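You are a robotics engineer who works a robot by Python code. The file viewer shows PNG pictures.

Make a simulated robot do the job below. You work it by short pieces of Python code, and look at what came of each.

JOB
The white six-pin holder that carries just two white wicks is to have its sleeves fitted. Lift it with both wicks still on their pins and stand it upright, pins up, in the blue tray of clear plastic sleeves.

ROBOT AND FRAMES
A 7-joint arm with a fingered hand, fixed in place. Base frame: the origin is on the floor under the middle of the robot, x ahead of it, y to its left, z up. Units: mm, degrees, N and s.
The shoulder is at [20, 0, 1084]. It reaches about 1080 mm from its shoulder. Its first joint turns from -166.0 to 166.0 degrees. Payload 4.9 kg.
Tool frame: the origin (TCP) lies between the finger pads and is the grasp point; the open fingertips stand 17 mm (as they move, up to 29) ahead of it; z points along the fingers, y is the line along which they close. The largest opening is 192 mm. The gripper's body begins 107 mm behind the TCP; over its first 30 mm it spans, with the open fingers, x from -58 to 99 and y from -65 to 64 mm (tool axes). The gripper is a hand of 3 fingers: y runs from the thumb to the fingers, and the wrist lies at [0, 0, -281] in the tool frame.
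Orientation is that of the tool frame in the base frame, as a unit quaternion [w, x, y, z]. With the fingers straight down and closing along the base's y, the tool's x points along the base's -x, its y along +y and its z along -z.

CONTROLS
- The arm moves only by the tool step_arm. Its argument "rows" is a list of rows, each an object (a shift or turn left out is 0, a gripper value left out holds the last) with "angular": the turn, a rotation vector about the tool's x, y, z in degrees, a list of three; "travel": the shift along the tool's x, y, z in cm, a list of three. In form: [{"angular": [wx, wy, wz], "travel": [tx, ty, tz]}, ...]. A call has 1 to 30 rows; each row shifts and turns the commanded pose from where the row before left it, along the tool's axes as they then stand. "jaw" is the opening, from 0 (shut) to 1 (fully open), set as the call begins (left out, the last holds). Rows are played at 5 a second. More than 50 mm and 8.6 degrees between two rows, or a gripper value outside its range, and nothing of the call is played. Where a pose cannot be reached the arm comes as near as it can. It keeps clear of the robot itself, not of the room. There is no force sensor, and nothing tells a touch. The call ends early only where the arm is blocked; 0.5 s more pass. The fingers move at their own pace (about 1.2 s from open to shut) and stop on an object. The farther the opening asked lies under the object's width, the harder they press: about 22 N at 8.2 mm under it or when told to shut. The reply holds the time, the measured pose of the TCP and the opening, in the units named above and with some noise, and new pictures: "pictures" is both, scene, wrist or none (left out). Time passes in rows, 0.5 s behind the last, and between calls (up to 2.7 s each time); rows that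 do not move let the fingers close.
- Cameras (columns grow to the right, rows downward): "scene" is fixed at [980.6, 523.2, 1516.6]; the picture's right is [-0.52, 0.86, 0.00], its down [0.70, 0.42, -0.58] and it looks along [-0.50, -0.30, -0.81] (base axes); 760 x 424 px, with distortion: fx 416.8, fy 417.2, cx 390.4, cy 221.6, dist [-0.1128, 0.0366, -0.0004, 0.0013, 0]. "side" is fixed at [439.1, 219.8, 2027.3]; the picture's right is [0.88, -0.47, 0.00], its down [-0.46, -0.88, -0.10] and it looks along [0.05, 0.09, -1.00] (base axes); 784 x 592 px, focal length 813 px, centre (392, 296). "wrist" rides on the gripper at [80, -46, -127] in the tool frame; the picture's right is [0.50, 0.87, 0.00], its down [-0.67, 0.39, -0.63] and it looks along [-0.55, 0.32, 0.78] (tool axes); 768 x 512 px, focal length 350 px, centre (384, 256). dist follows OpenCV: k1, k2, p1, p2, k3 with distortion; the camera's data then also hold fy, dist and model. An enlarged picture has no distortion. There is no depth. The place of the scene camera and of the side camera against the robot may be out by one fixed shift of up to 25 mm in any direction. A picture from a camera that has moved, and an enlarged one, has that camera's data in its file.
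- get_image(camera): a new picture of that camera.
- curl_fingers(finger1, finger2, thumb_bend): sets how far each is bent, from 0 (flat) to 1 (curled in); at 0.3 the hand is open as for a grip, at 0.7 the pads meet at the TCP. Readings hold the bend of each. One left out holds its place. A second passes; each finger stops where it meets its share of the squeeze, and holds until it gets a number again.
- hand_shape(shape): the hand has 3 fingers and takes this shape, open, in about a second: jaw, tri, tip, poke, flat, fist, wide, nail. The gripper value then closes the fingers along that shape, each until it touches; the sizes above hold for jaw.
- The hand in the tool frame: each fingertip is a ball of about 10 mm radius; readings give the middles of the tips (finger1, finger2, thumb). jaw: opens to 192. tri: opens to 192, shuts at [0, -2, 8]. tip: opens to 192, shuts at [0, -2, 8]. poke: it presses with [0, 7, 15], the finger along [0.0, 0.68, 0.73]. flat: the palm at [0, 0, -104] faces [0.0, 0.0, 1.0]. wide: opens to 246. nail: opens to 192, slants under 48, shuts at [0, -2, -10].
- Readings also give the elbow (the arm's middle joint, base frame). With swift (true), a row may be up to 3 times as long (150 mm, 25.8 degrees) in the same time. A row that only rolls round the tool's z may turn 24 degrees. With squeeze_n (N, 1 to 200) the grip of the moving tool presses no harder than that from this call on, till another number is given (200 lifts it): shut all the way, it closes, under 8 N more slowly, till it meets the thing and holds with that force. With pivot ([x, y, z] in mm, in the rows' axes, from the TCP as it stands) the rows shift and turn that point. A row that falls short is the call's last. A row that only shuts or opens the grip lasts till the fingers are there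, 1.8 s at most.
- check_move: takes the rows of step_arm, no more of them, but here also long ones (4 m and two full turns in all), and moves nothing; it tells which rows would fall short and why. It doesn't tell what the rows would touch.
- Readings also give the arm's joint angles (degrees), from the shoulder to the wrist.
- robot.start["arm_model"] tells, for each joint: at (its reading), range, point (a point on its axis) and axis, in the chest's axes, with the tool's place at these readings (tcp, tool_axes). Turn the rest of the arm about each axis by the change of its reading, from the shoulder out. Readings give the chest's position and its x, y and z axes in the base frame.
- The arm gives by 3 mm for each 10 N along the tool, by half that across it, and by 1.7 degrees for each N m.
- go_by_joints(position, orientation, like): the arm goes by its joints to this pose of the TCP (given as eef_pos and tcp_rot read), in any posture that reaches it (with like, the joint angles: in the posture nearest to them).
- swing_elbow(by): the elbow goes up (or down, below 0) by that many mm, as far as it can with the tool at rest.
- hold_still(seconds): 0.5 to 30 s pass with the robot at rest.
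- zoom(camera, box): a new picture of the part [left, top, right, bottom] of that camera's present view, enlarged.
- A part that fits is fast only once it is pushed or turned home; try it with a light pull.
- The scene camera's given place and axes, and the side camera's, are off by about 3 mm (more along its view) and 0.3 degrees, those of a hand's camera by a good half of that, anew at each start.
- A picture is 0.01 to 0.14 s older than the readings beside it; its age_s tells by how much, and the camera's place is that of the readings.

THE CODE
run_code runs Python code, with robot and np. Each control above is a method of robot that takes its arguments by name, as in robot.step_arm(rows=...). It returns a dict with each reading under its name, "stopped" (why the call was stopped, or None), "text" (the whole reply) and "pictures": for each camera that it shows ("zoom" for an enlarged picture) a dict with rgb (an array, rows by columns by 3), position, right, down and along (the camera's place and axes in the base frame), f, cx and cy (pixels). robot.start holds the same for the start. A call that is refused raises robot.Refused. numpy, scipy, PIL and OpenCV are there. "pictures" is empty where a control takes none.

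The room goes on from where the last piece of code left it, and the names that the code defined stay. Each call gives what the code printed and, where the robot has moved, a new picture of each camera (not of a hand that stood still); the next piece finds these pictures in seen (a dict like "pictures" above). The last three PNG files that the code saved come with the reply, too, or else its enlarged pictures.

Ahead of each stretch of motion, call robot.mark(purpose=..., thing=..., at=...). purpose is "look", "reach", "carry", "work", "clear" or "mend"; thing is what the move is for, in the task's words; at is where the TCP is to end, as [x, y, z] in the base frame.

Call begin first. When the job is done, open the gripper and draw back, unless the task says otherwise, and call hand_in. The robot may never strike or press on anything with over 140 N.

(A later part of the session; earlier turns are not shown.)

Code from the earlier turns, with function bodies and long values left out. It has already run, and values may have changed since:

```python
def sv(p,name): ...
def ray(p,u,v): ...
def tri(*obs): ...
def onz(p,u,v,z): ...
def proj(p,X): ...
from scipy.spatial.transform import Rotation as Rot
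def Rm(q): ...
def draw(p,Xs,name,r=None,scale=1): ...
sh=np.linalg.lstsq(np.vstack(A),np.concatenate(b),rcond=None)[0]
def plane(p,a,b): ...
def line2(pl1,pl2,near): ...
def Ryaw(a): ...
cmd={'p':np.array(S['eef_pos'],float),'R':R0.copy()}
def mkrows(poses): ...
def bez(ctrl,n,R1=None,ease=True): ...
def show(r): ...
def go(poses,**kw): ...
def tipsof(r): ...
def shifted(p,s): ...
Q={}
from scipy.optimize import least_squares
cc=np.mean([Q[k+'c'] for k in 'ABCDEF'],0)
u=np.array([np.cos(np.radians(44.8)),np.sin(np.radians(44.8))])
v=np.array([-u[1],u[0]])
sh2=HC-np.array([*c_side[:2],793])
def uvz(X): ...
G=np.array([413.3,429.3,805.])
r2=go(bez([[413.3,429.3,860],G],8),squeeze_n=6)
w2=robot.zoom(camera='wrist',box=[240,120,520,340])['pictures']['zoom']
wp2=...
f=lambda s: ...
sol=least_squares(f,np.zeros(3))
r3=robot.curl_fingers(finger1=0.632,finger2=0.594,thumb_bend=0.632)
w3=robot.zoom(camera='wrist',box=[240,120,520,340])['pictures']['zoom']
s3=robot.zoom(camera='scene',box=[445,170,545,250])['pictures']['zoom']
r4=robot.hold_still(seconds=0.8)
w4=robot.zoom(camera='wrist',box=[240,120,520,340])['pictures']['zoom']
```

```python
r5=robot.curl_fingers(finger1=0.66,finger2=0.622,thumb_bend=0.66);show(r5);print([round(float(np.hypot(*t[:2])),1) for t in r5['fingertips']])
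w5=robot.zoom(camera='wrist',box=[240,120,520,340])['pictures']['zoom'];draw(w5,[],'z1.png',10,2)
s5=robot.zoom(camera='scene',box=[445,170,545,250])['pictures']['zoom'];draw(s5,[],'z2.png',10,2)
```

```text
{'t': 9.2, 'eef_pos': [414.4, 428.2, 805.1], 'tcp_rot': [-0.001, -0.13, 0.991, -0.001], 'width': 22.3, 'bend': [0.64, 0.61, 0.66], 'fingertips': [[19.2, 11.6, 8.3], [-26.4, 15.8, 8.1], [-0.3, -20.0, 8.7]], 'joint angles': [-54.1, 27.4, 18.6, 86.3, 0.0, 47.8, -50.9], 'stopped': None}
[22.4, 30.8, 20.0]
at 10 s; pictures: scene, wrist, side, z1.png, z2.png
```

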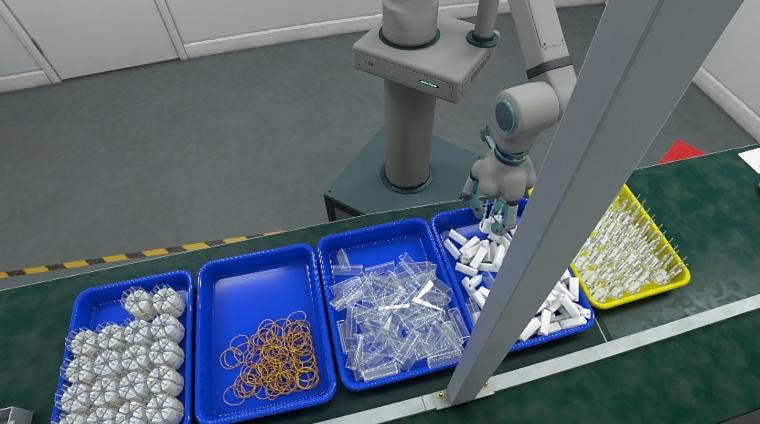

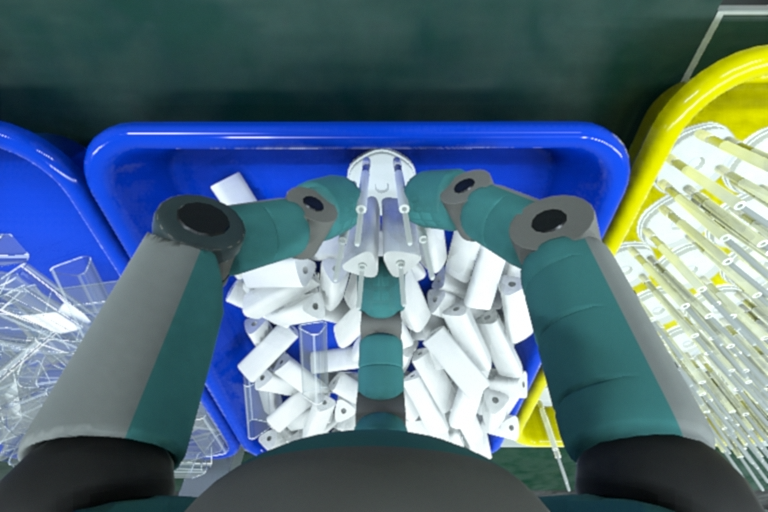

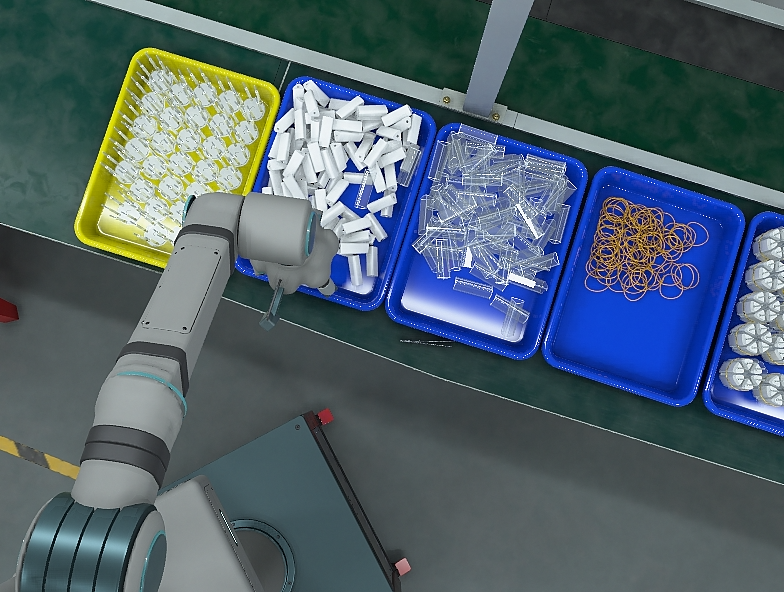

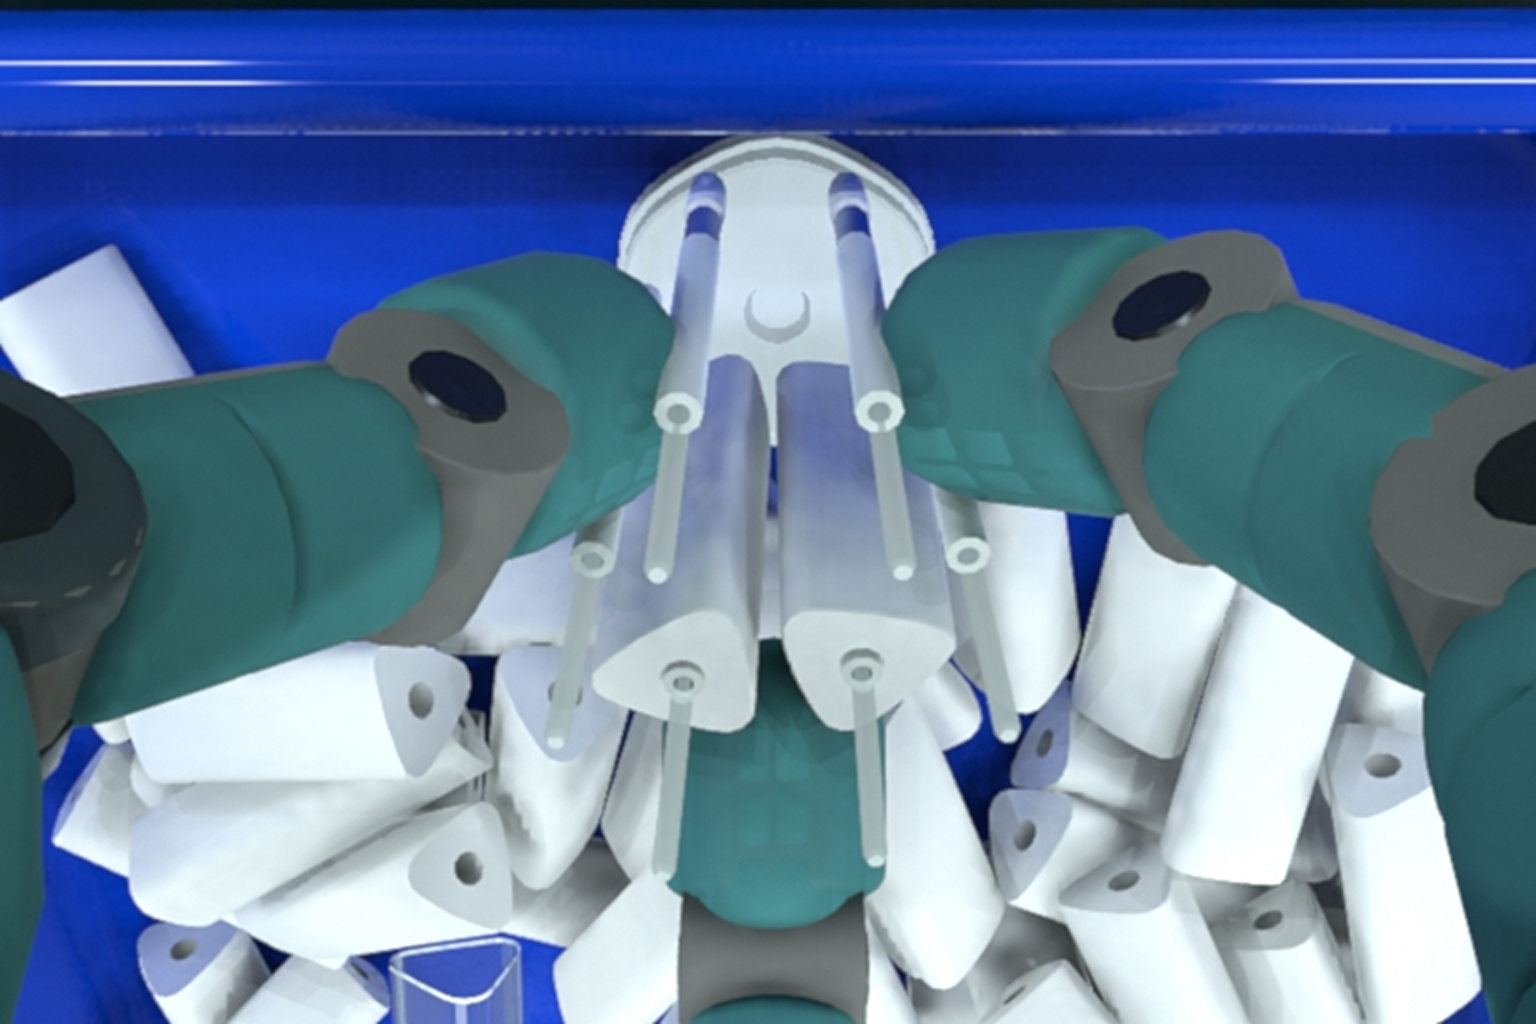

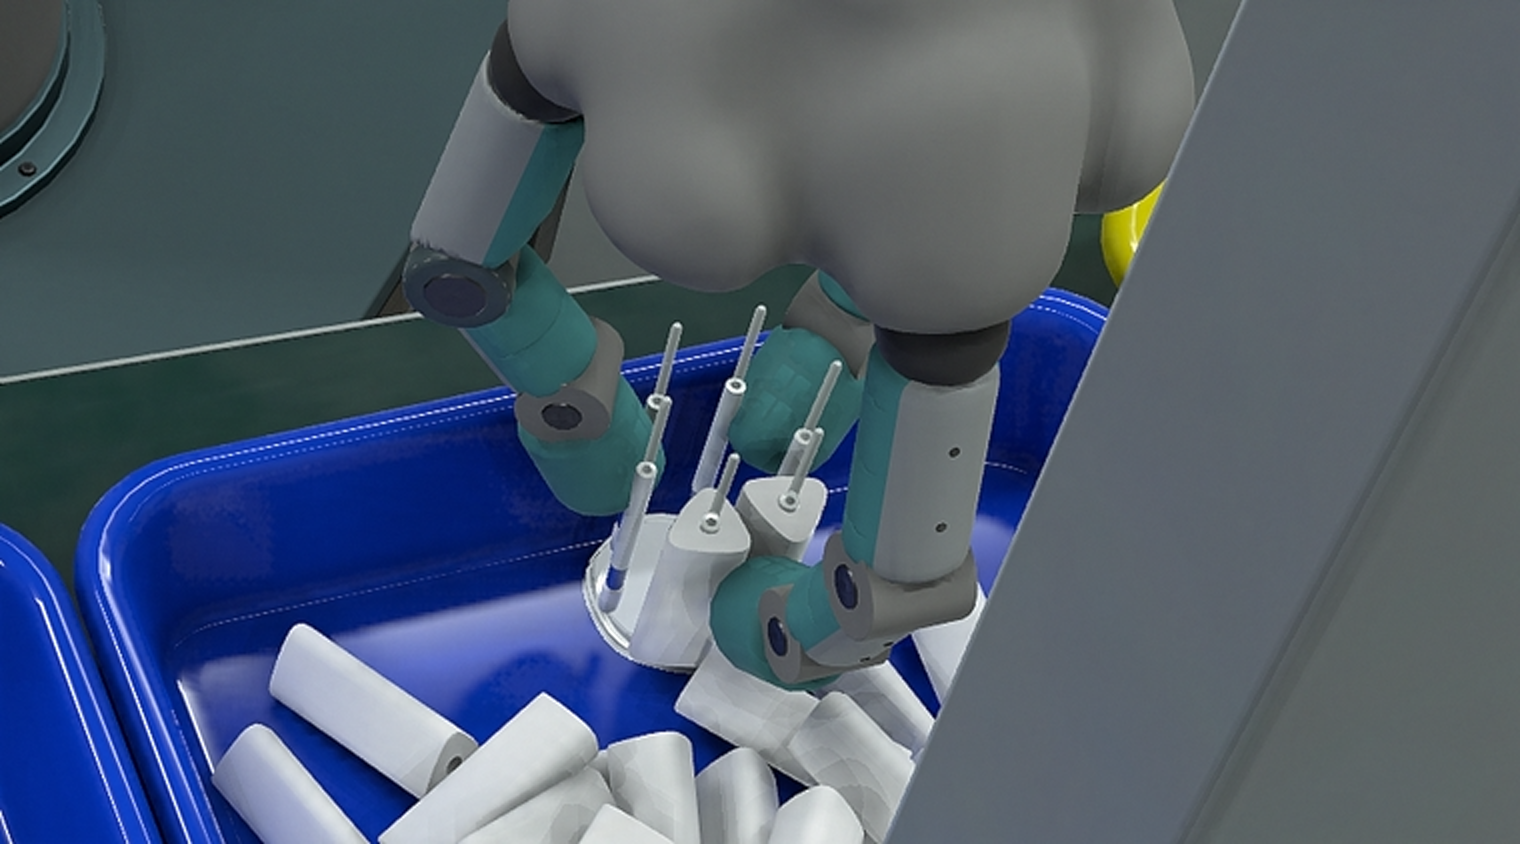

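```python
zi=robot.zoom(camera='side',box=[392,245,492,325])['pictures']['zoom']; sv(zi,'z1.png')
zj=robot.zoom(camera='scene',box=[365,215,445,285])['pictures']['zoom']; draw(zj,[],'z2.png',None,2)
```

```text
at 10 s; pictures: z1.png, z2.png
```

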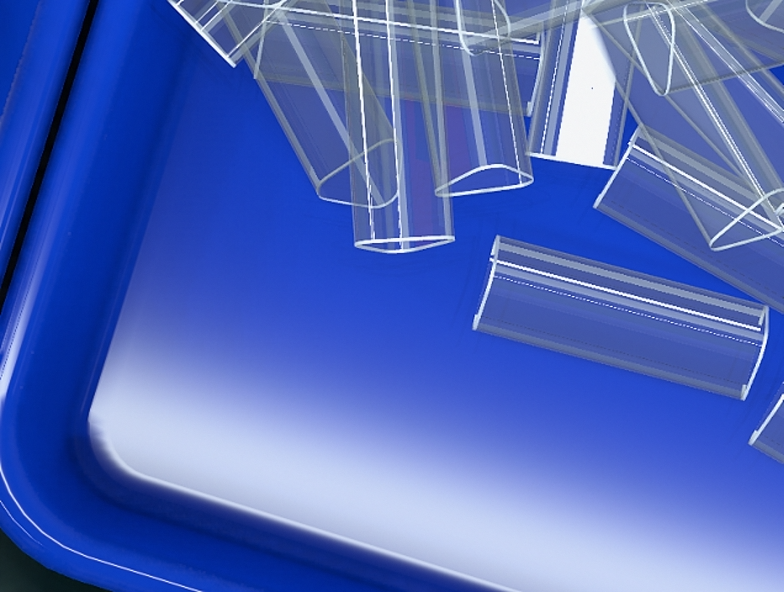

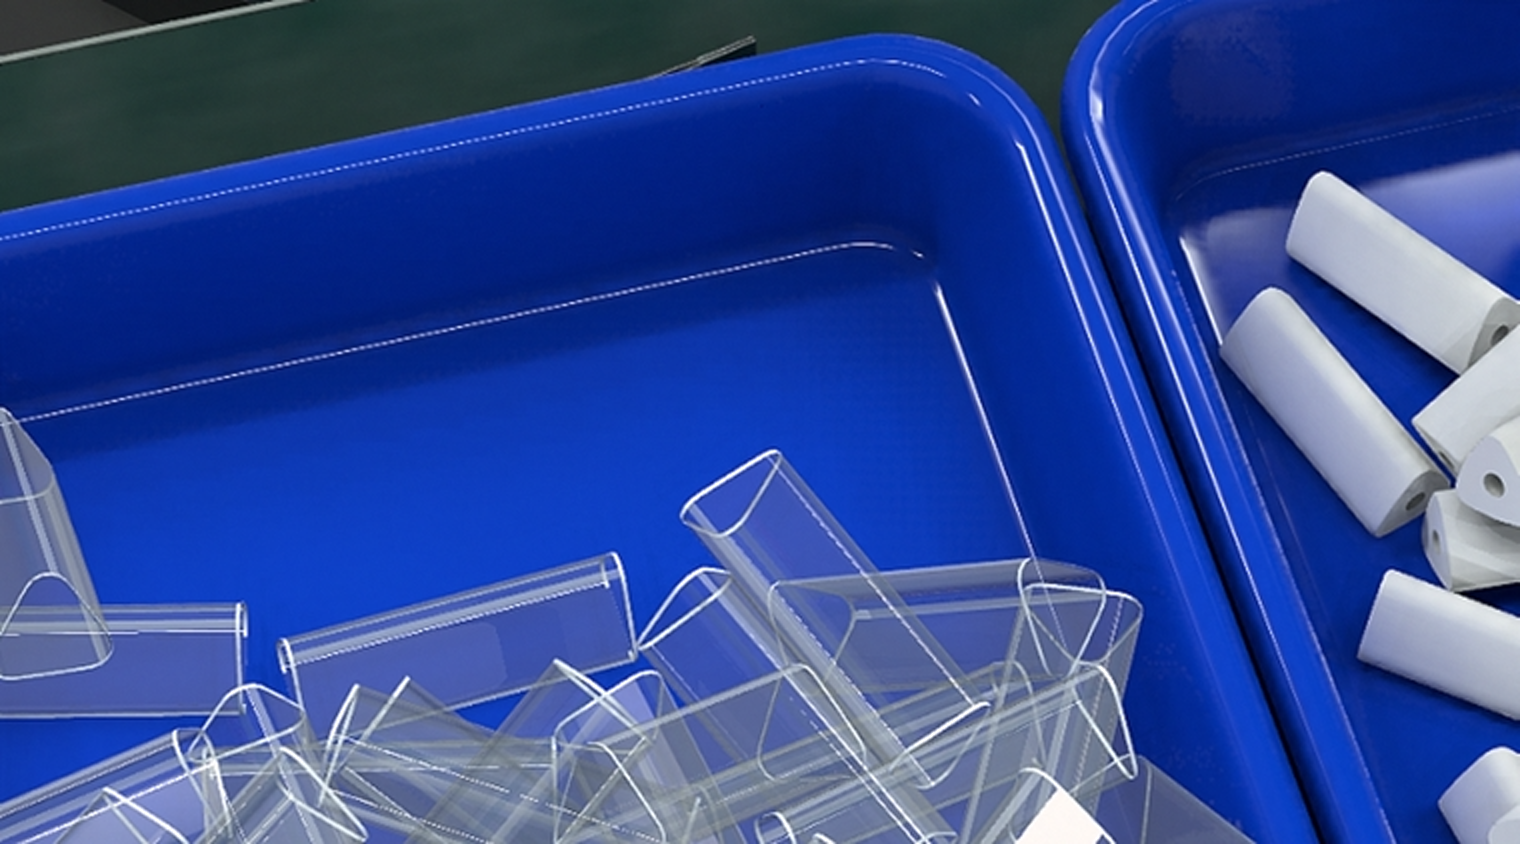

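```python
shm=np.array([13.6,-4.7,15.0])
T=np.array([564.,295.,752.5])
def rel(X): d=X-T; return np.round([d[:2]@u,d[:2]@v,X[2]],1)
for nm,a,b in [('raised L',(356,244),(777/2,452/2)),('raised R',(454,238),(682/2,513/2)),('second R',(532,180),(640/2,650/2)),('second L',(436,192),(728/2,575/2)),('floor sleeve',(497,237),(634/2,660/2))]:
    X,e=tri((zi,*a),(zj,*b));print(nm,rel(X+shm),np.round(e,1))
zis=shifted(zi,sh2)
for nm,a,z in [('near floor edge',(300,527),752.5),('near floor edge',(500,588),752.5),('left floor edge',(110,350),752.5),('floor sleeve near corner',(474,328),754),('third',(320,195),760),('third',(385,205),760)]:
    print(nm,rel(onz(zis,*a,z)))
```

```text
raised L [ 29.6  -1.9 787.7] [2. 2.]
raised R [ 37.1 -21.  787. ] [1.9 1.9]
second R [ 55.5 -33.3 776. ] [1.6 1.6]
second L [ 46.4 -14.9 778.8] [2. 2.]
floor sleeve [ 44.8 -31.  752.8] [2. 2.]
near floor edge [-28.2  -8.6 752.5]
near floor edge [-28.  -53.4 752.5]
left floor edge [ -4.   41.7 752.5]
floor sleeve near corner [ 23.9 -31.7 754. ]
third [ 40.7   8.5 760. ]
third [ 42.8  -5.4 760. ]
at 10 s; pictures: none, as the robot has not moved
```

```python
PL=np.array([*(T[:2]-1.5*u+7*v),805.]);print(PL)
robot.mark(purpose='carry',thing='white six-pin holder with two wicks',at=PL.tolist())
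r6=go(bez([[413.3,429.3,830],[413.3,429.3,855]],7))
print([round(float(np.hypot(*t[:2])),1) for t in r6['fingertips']])
w6=robot.zoom(camera='wrist',box=[240,120,520,340])['pictures']['zoom'];draw(w6,[],'z1.png',10,2)
s6=robot.zoom(camera='scene',box=[445,160,545,240])['pictures']['zoom'];draw(s6,[],'z2.png',10,2)
```

```text
[558.  298.9 805. ]
{'t': 11.3, 'eef_pos': [415.5, 428.4, 855.3], 'tcp_rot': [-0.001, -0.13, 0.991, -0.001], 'width': 20.4, 'bend': [0.65, 0.62, 0.66], 'fingertips': [[17.8, 10.2, 8.6], [-26.7, 15.3, 8.1], [-0.3, -20.0, 8.7]], 'joint angles': [-54.1, 23.7, 16.9, 86.9, 0.0, 52.6, -50.9], 'stopped': None}
[20.5, 30.8, 20.0]
at 11 s; pictures: scene, wrist, side, z1.png, z2.png
```

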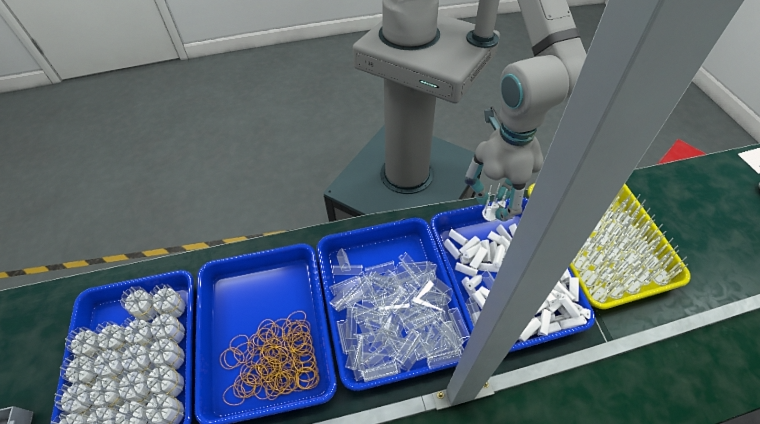

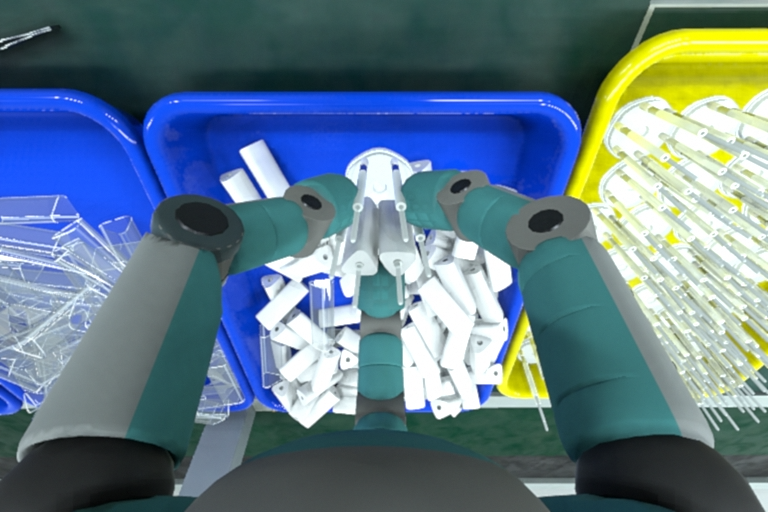

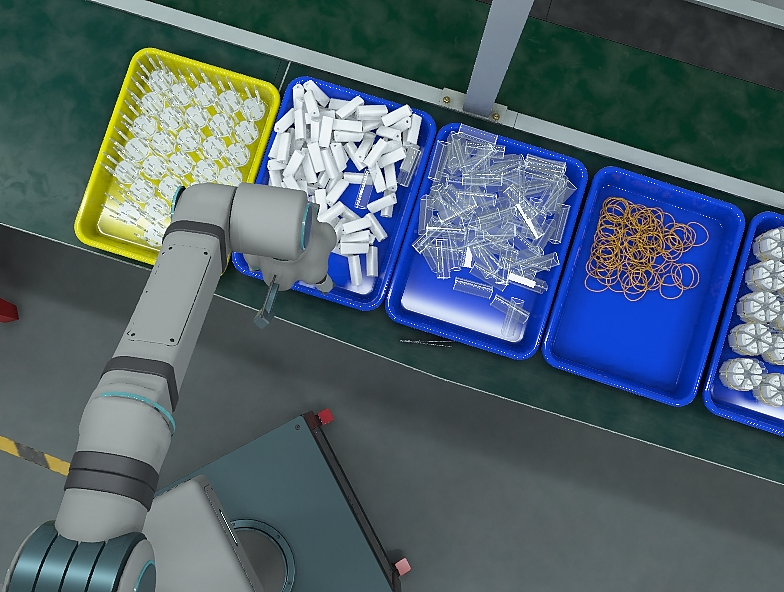

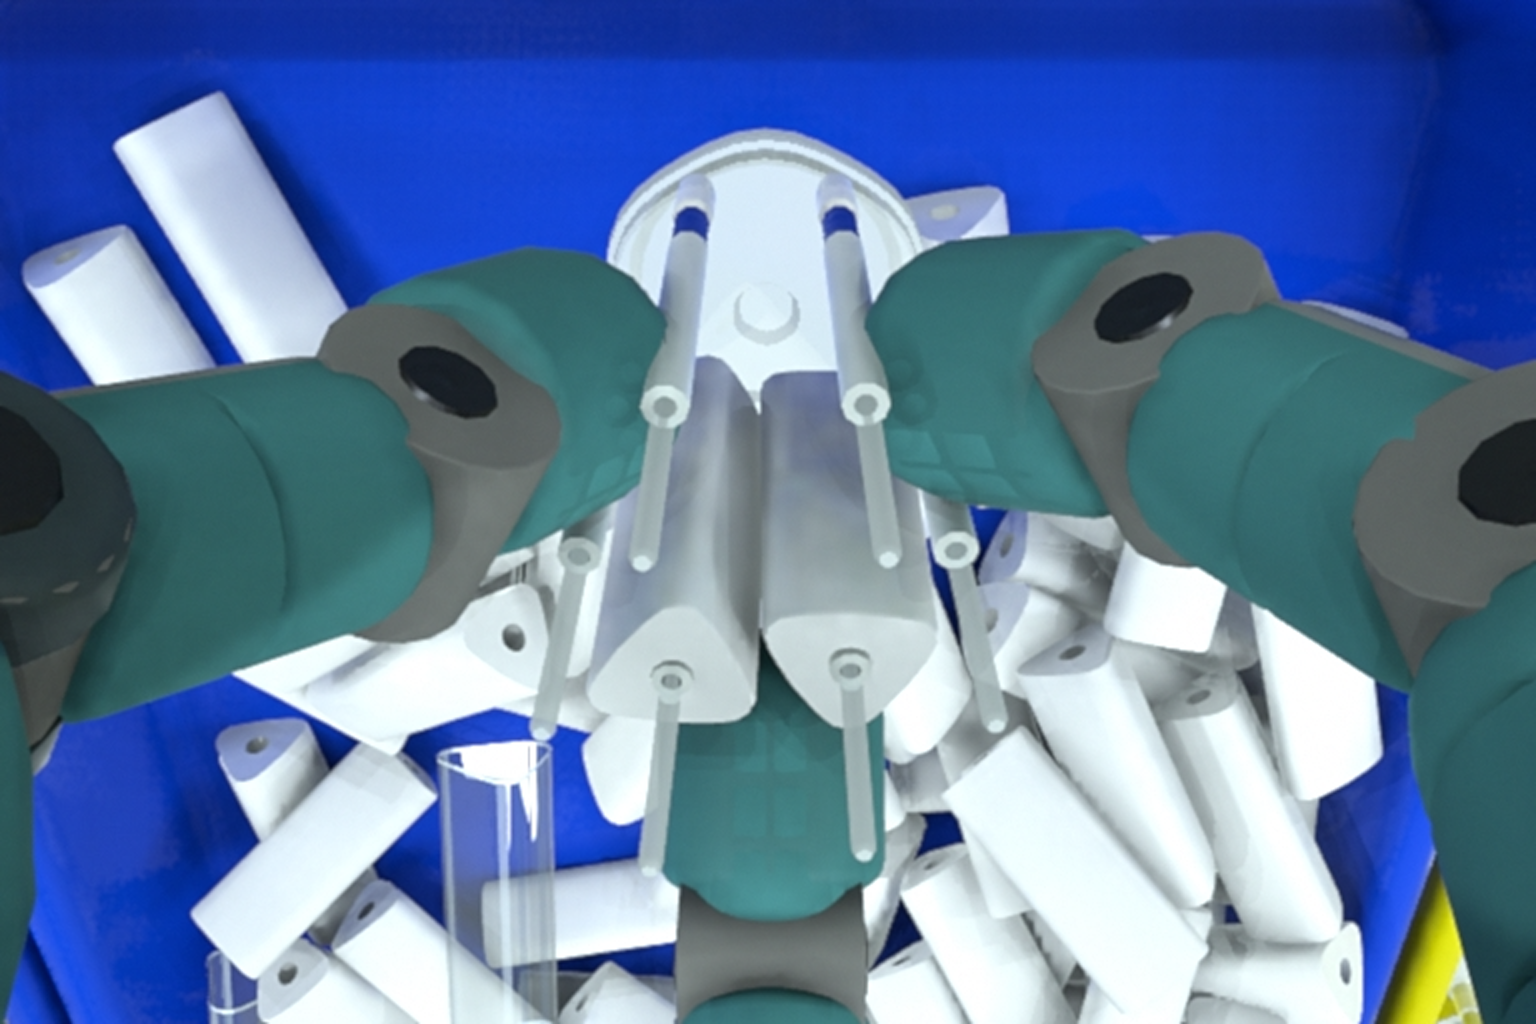

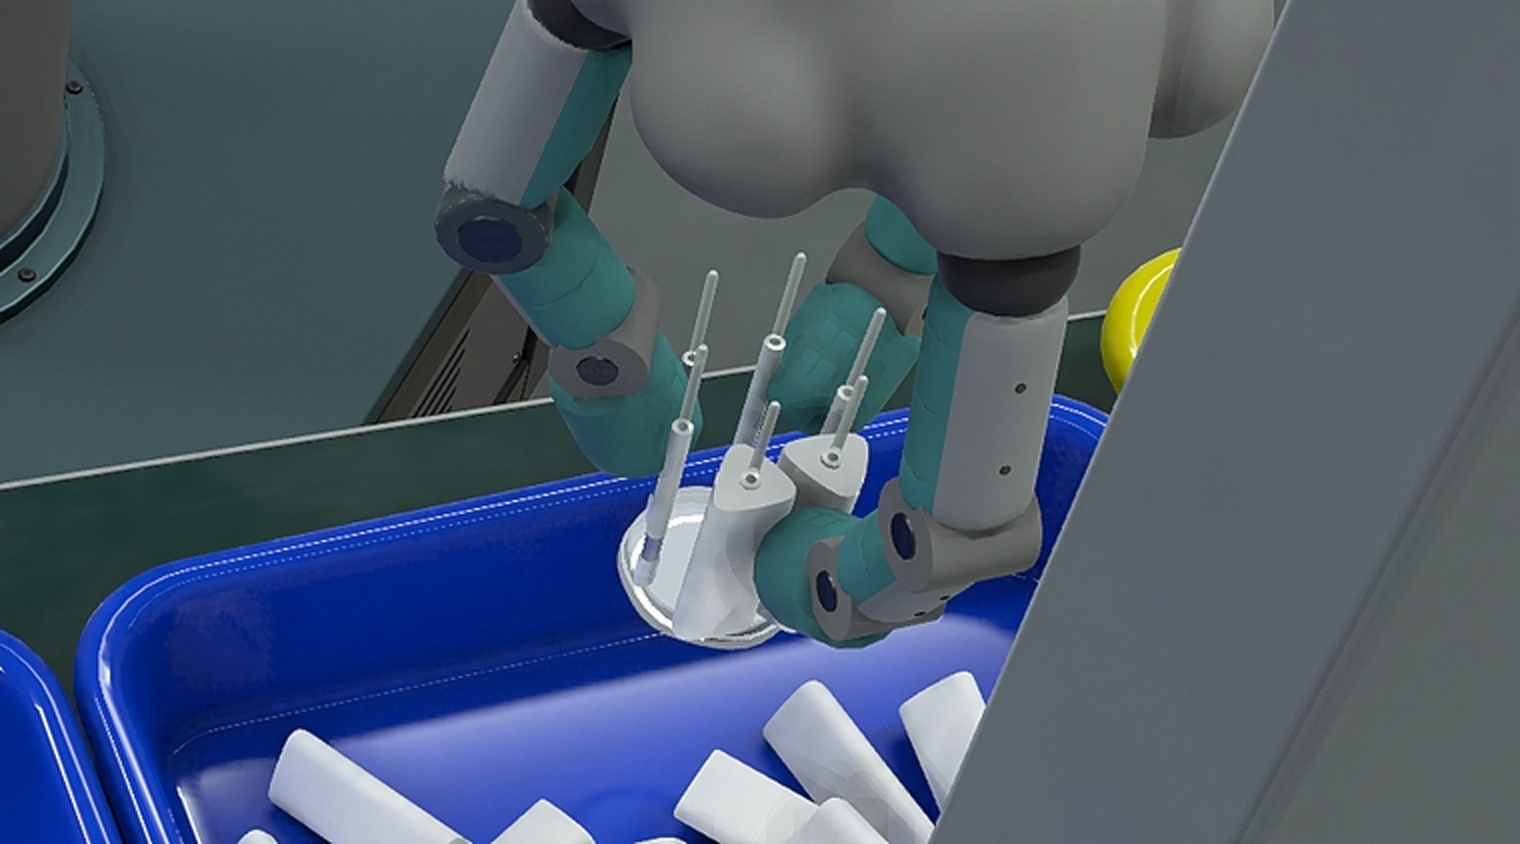

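```python
robot.mark(purpose='carry',thing='white six-pin holder with two wicks',at=PL.tolist())
path=bez([[425,419,885],[PL[0]-3,PL[1]+3,895],[PL[0],PL[1],843]],14,Ryaw(32.8))
print(np.array([p for p,_ in path]))
r7=go(path)
print([round(float(np.hypot(*t[:2])),1) for t in r7['fingertips']])
w7=robot.zoom(camera='wrist',box=[220,80,540,340])['pictures']['zoom'];draw(w7,[],'z1.png',10,2)
s7=robot.zoom(camera='scene',box=[355,185,465,285])['pictures']['zoom'];draw(s7,[],'z2.png',10,2)
```

```text
[[414.6 428.1 857.6]
 [419.7 423.6 863. ]
 [428.8 415.4 868.6]
 [441.1 404.4 873.3]
 [455.8 391.2 876.9]
 [472.  376.6 879.1]
 [489.  361.3 879.7]
 [505.9 346.  878.7]
 [522.1 331.5 875.8]
 [536.4 318.5 870.7]
 [547.9 308.1 863.3]
 [555.1 301.6 854.1]
 [557.7 299.2 846.1]
 [558.  298.9 843. ]]
{'t': 14.4, 'eef_pos': [558.9, 298.8, 843.4], 'tcp_rot': [0.0, -0.28, 0.96, 0.001], 'width': 20.4, 'bend': [0.65, 0.62, 0.66], 'fingertips': [[17.8, 10.2, 8.6], [-26.7, 15.3, 8.1], [-0.3, -20.0, 8.7]], 'joint angles': [-35.3, 29.8, 16.0, 79.9, 0.1, 54.3, -87.3], 'stopped': None}
[20.5, 30.8, 20.0]
at 14 s; pictures: scene, wrist, side, z1.png, z2.png
```

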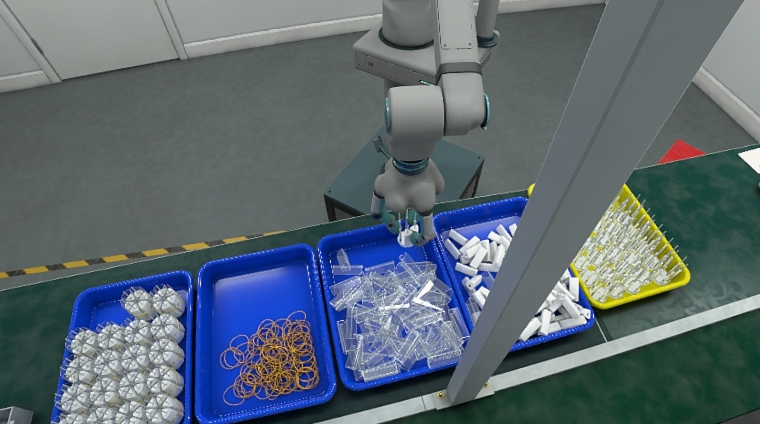

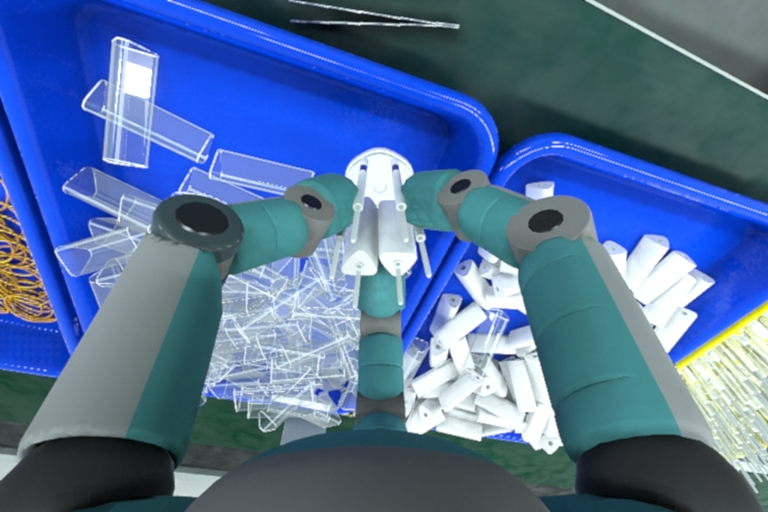

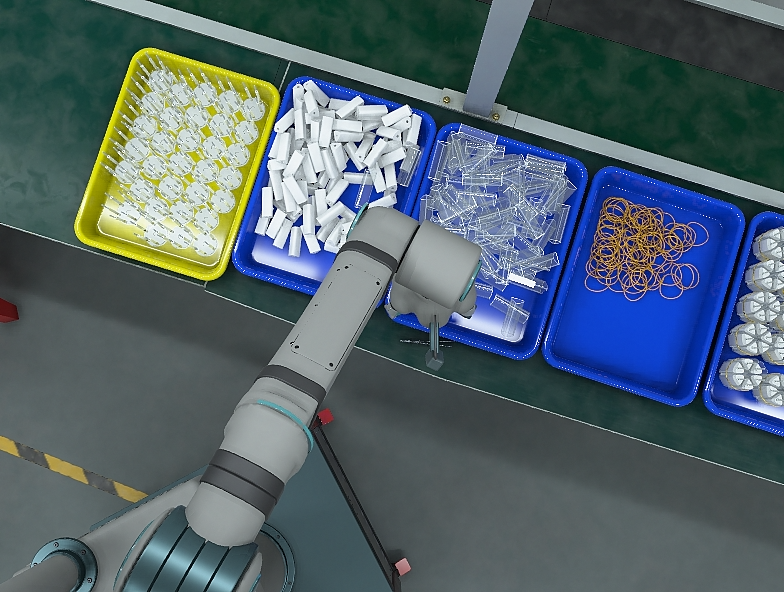

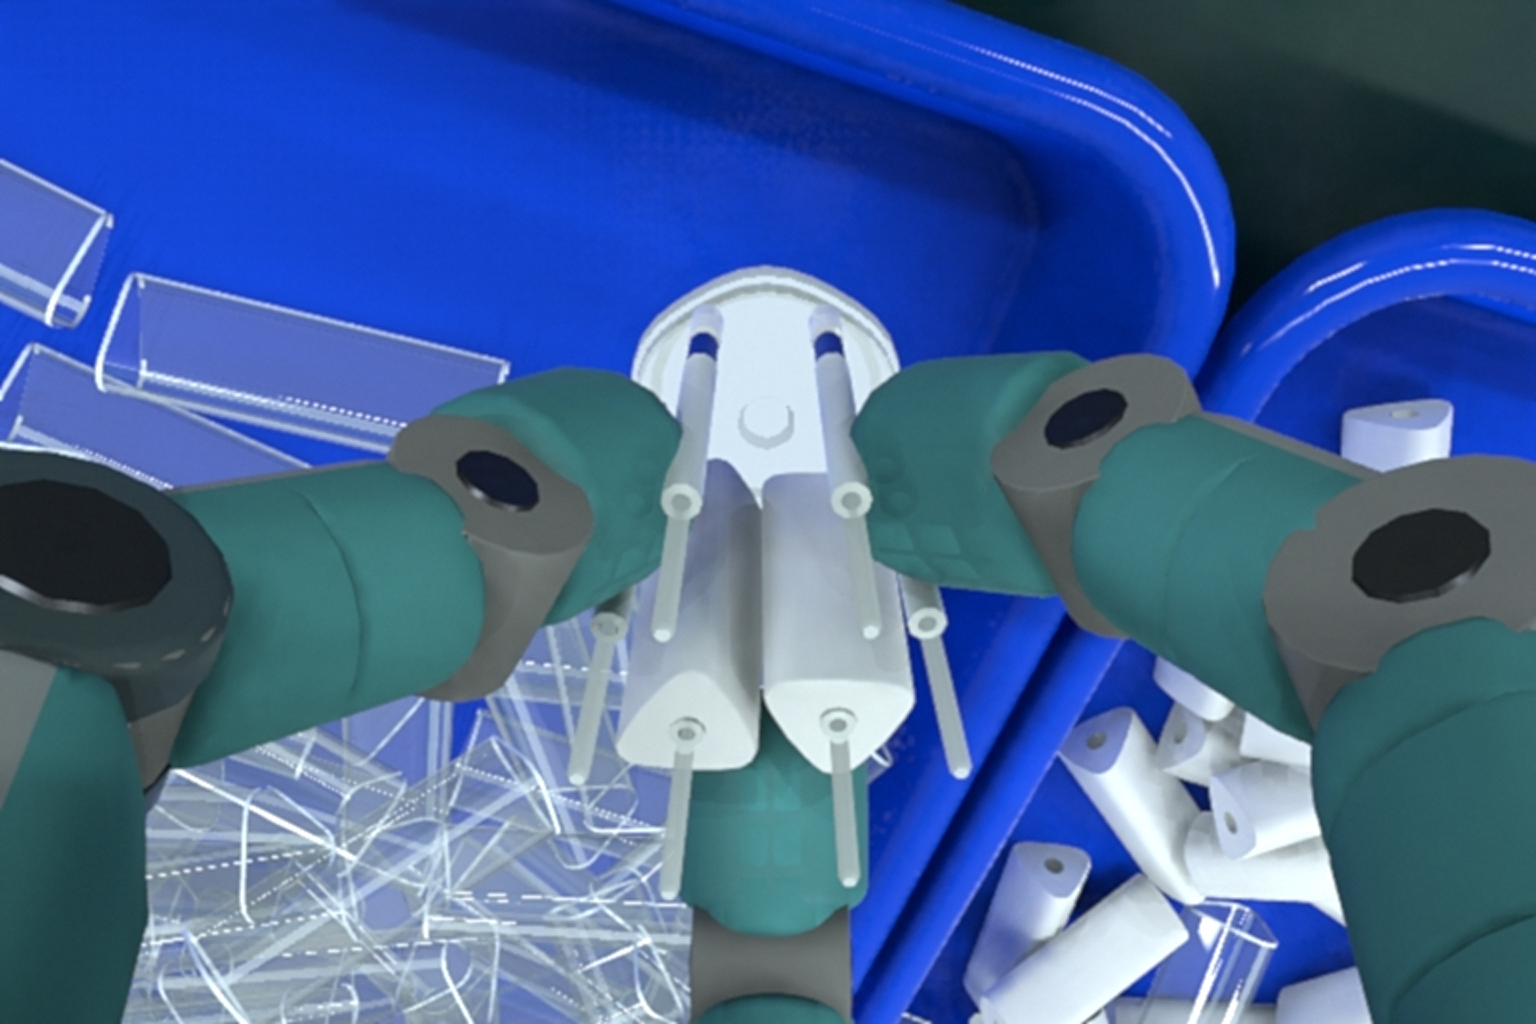

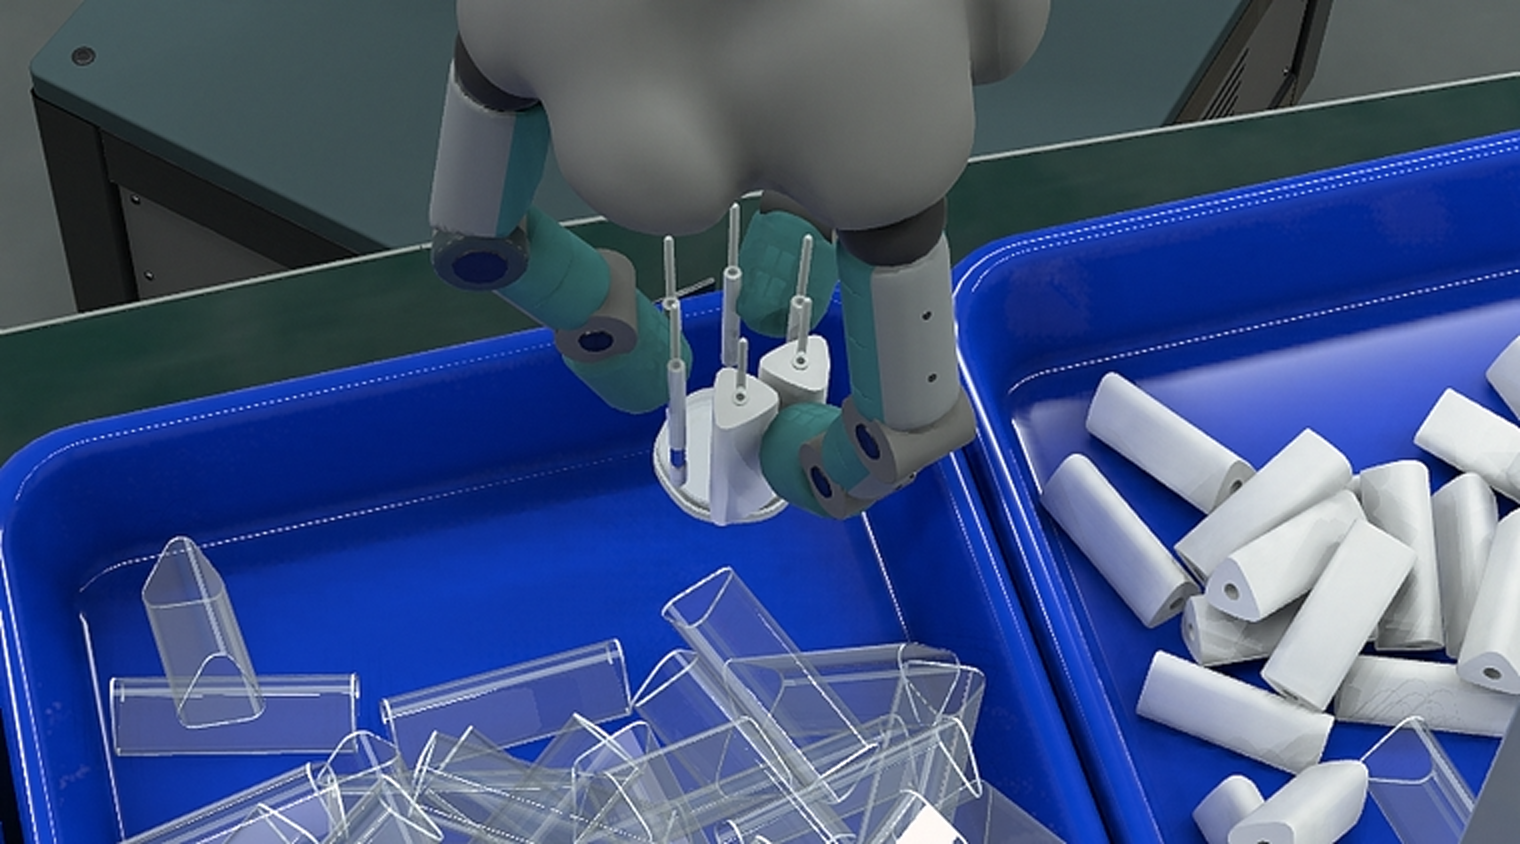

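```python
e7=np.array(r7['eef_pos'])
foot=[np.array([e7[0]+19.5*np.cos(a),e7[1]+19.5*np.sin(a),752.5]) for a in np.linspace(0,2*np.pi,24)]
draw(w7,foot,'z1.png',None,2);draw(shifted(s7,sh),foot,'z2.png',None,2)
# floor sleeve's near corners: wrist now against the side view
for a,b in (((506/2,364/2),(474,328)),((135/2,275/2),(744,398))):
    X,e=tri((w7,*a),(zis,*b));print(rel(X),np.round(e,1))
print(rel(e7))
# holder in the hand, by scene + wrist
wp7={'At':(850,881),'Ac':(838,722),'Bt':(670,892),'Bc':(686,733),'Ct':(578,777),'Cc':(609,626),'Dt':(662,634),'Dc':(681,501),'Et':(871,630),'Ec':(851,500),'Ft':(961,772),'Fc':(927,622)}
mod={k:Q[k]-cc for k in Q}
def fit(p,obs,x0):
    f=lambda x:np.concatenate([proj(p,Rot.from_rotvec(x[3:]).apply(mod[k])+x[:3])-np.array(obs[k])/2 for k in obs])
    s=least_squares(f,x0);return s.x,np.abs(s.fun).max()
for p,o,x0,rr in ((w2,wp2,[*cc,0,0,0],r2),(w7,wp7,[*e7,0,0,0.3],r7)):
    x,e=fit(p,o,np.array(x0,float));print(x[:3]-p['position'],x[:3]-np.array(rr['eef_pos']),np.degrees(x[3:]),Rot.from_rotvec(x[3:]).apply([0,0,57.3]),e)
```

```text
[ 23.1 -33.3 759.3] [1.9 1.9]
[ 25.  -92.  762.3] [1.4 1.4]
[ -0.9   6.3 843.4]
[  65.7   62.6 -124.8] [ 1.1 -0.9  3.1] [-0.1 -0.2 -0. ] [-0.2  0.1 57.3] 1.399457691922862
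[  44.1   80.8 -125.3] [ 2.4 -1.4  2.5] [-0.1 -1.  17.4] [-1.  -0.  57.3] 1.1958166925984415
at 14 s; pictures: z1.png, z2.png
```

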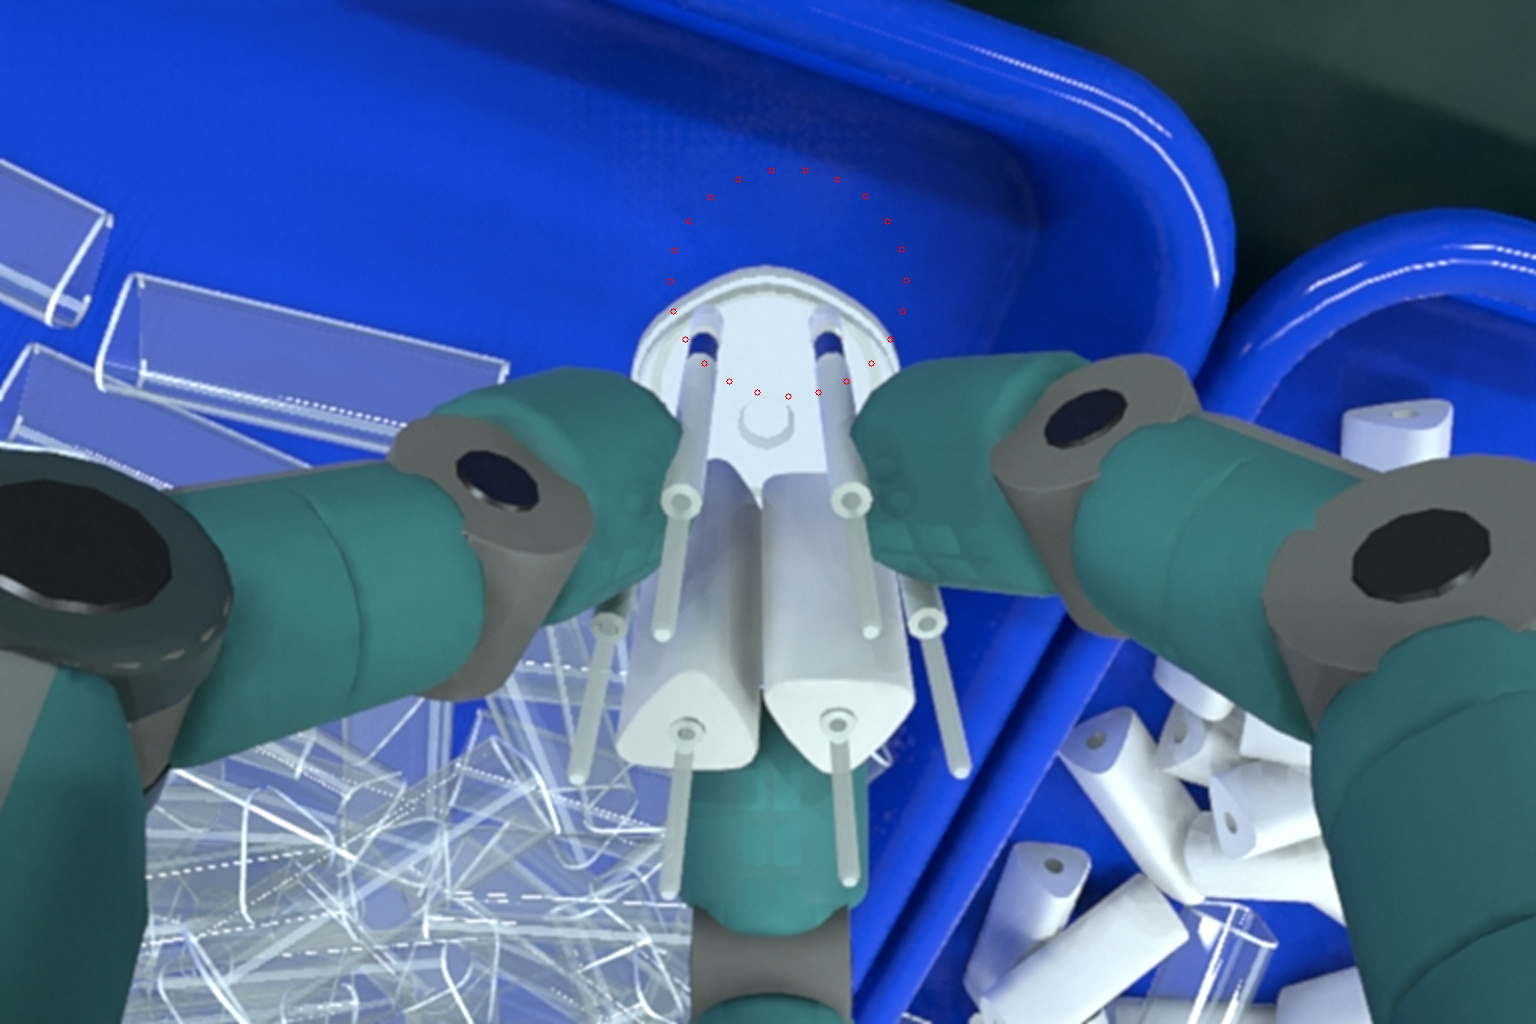

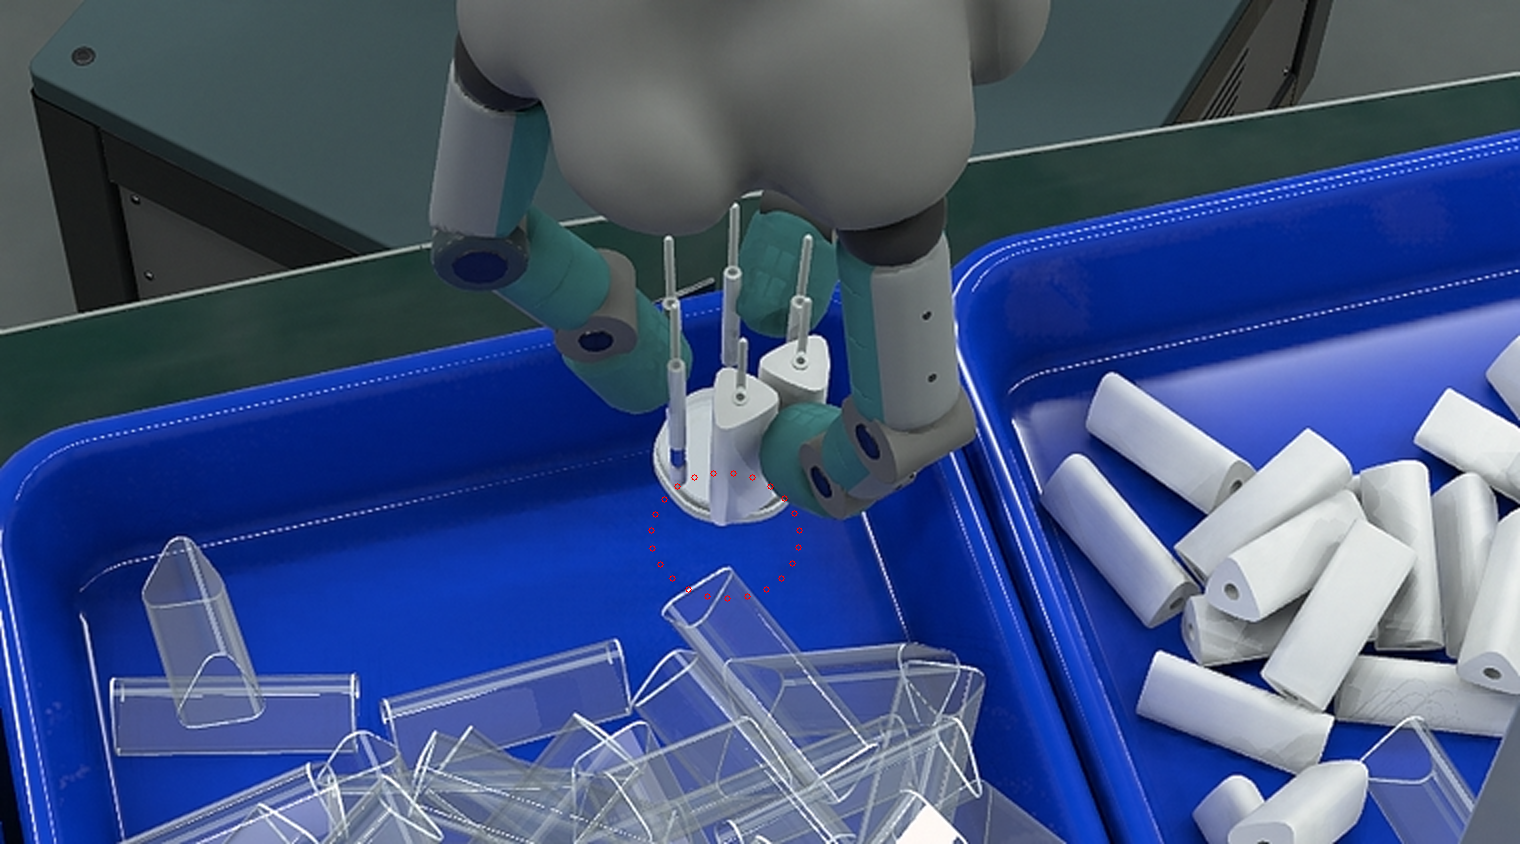

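```python
robot.mark(purpose='carry',thing='white six-pin holder with two wicks',at=PL.tolist())
zs_=[839,831,822,814.5,809.5,806.7,805.4,805.0]
r8=go([(np.array([PL[0],PL[1],z]),cmd['R']) for z in zs_])
w8=robot.zoom(camera='wrist',box=[220,80,540,340])['pictures']['zoom'];draw(w8,[],'z1.png',10,2)
s8=robot.zoom(camera='scene',box=[355,185,465,285])['pictures']['zoom'];draw(shifted(s8,sh),foot,'z2.png',None,2)
```

```text
{'t': 16.1, 'eef_pos': [559.1, 297.6, 805.6], 'tcp_rot': [0.0, -0.28, 0.96, 0.002], 'width': 20.3, 'bend': [0.65, 0.62, 0.66], 'fingertips': [[18.5, 9.5, 8.2], [-24.9, 15.0, 8.6], [-0.3, -20.0, 8.7]], 'joint angles': [-35.2, 32.3, 17.5, 79.4, 0.1, 50.7, -87.4], 'stopped': None}
at 16 s; pictures: scene, wrist, side, z1.png, z2.png
```

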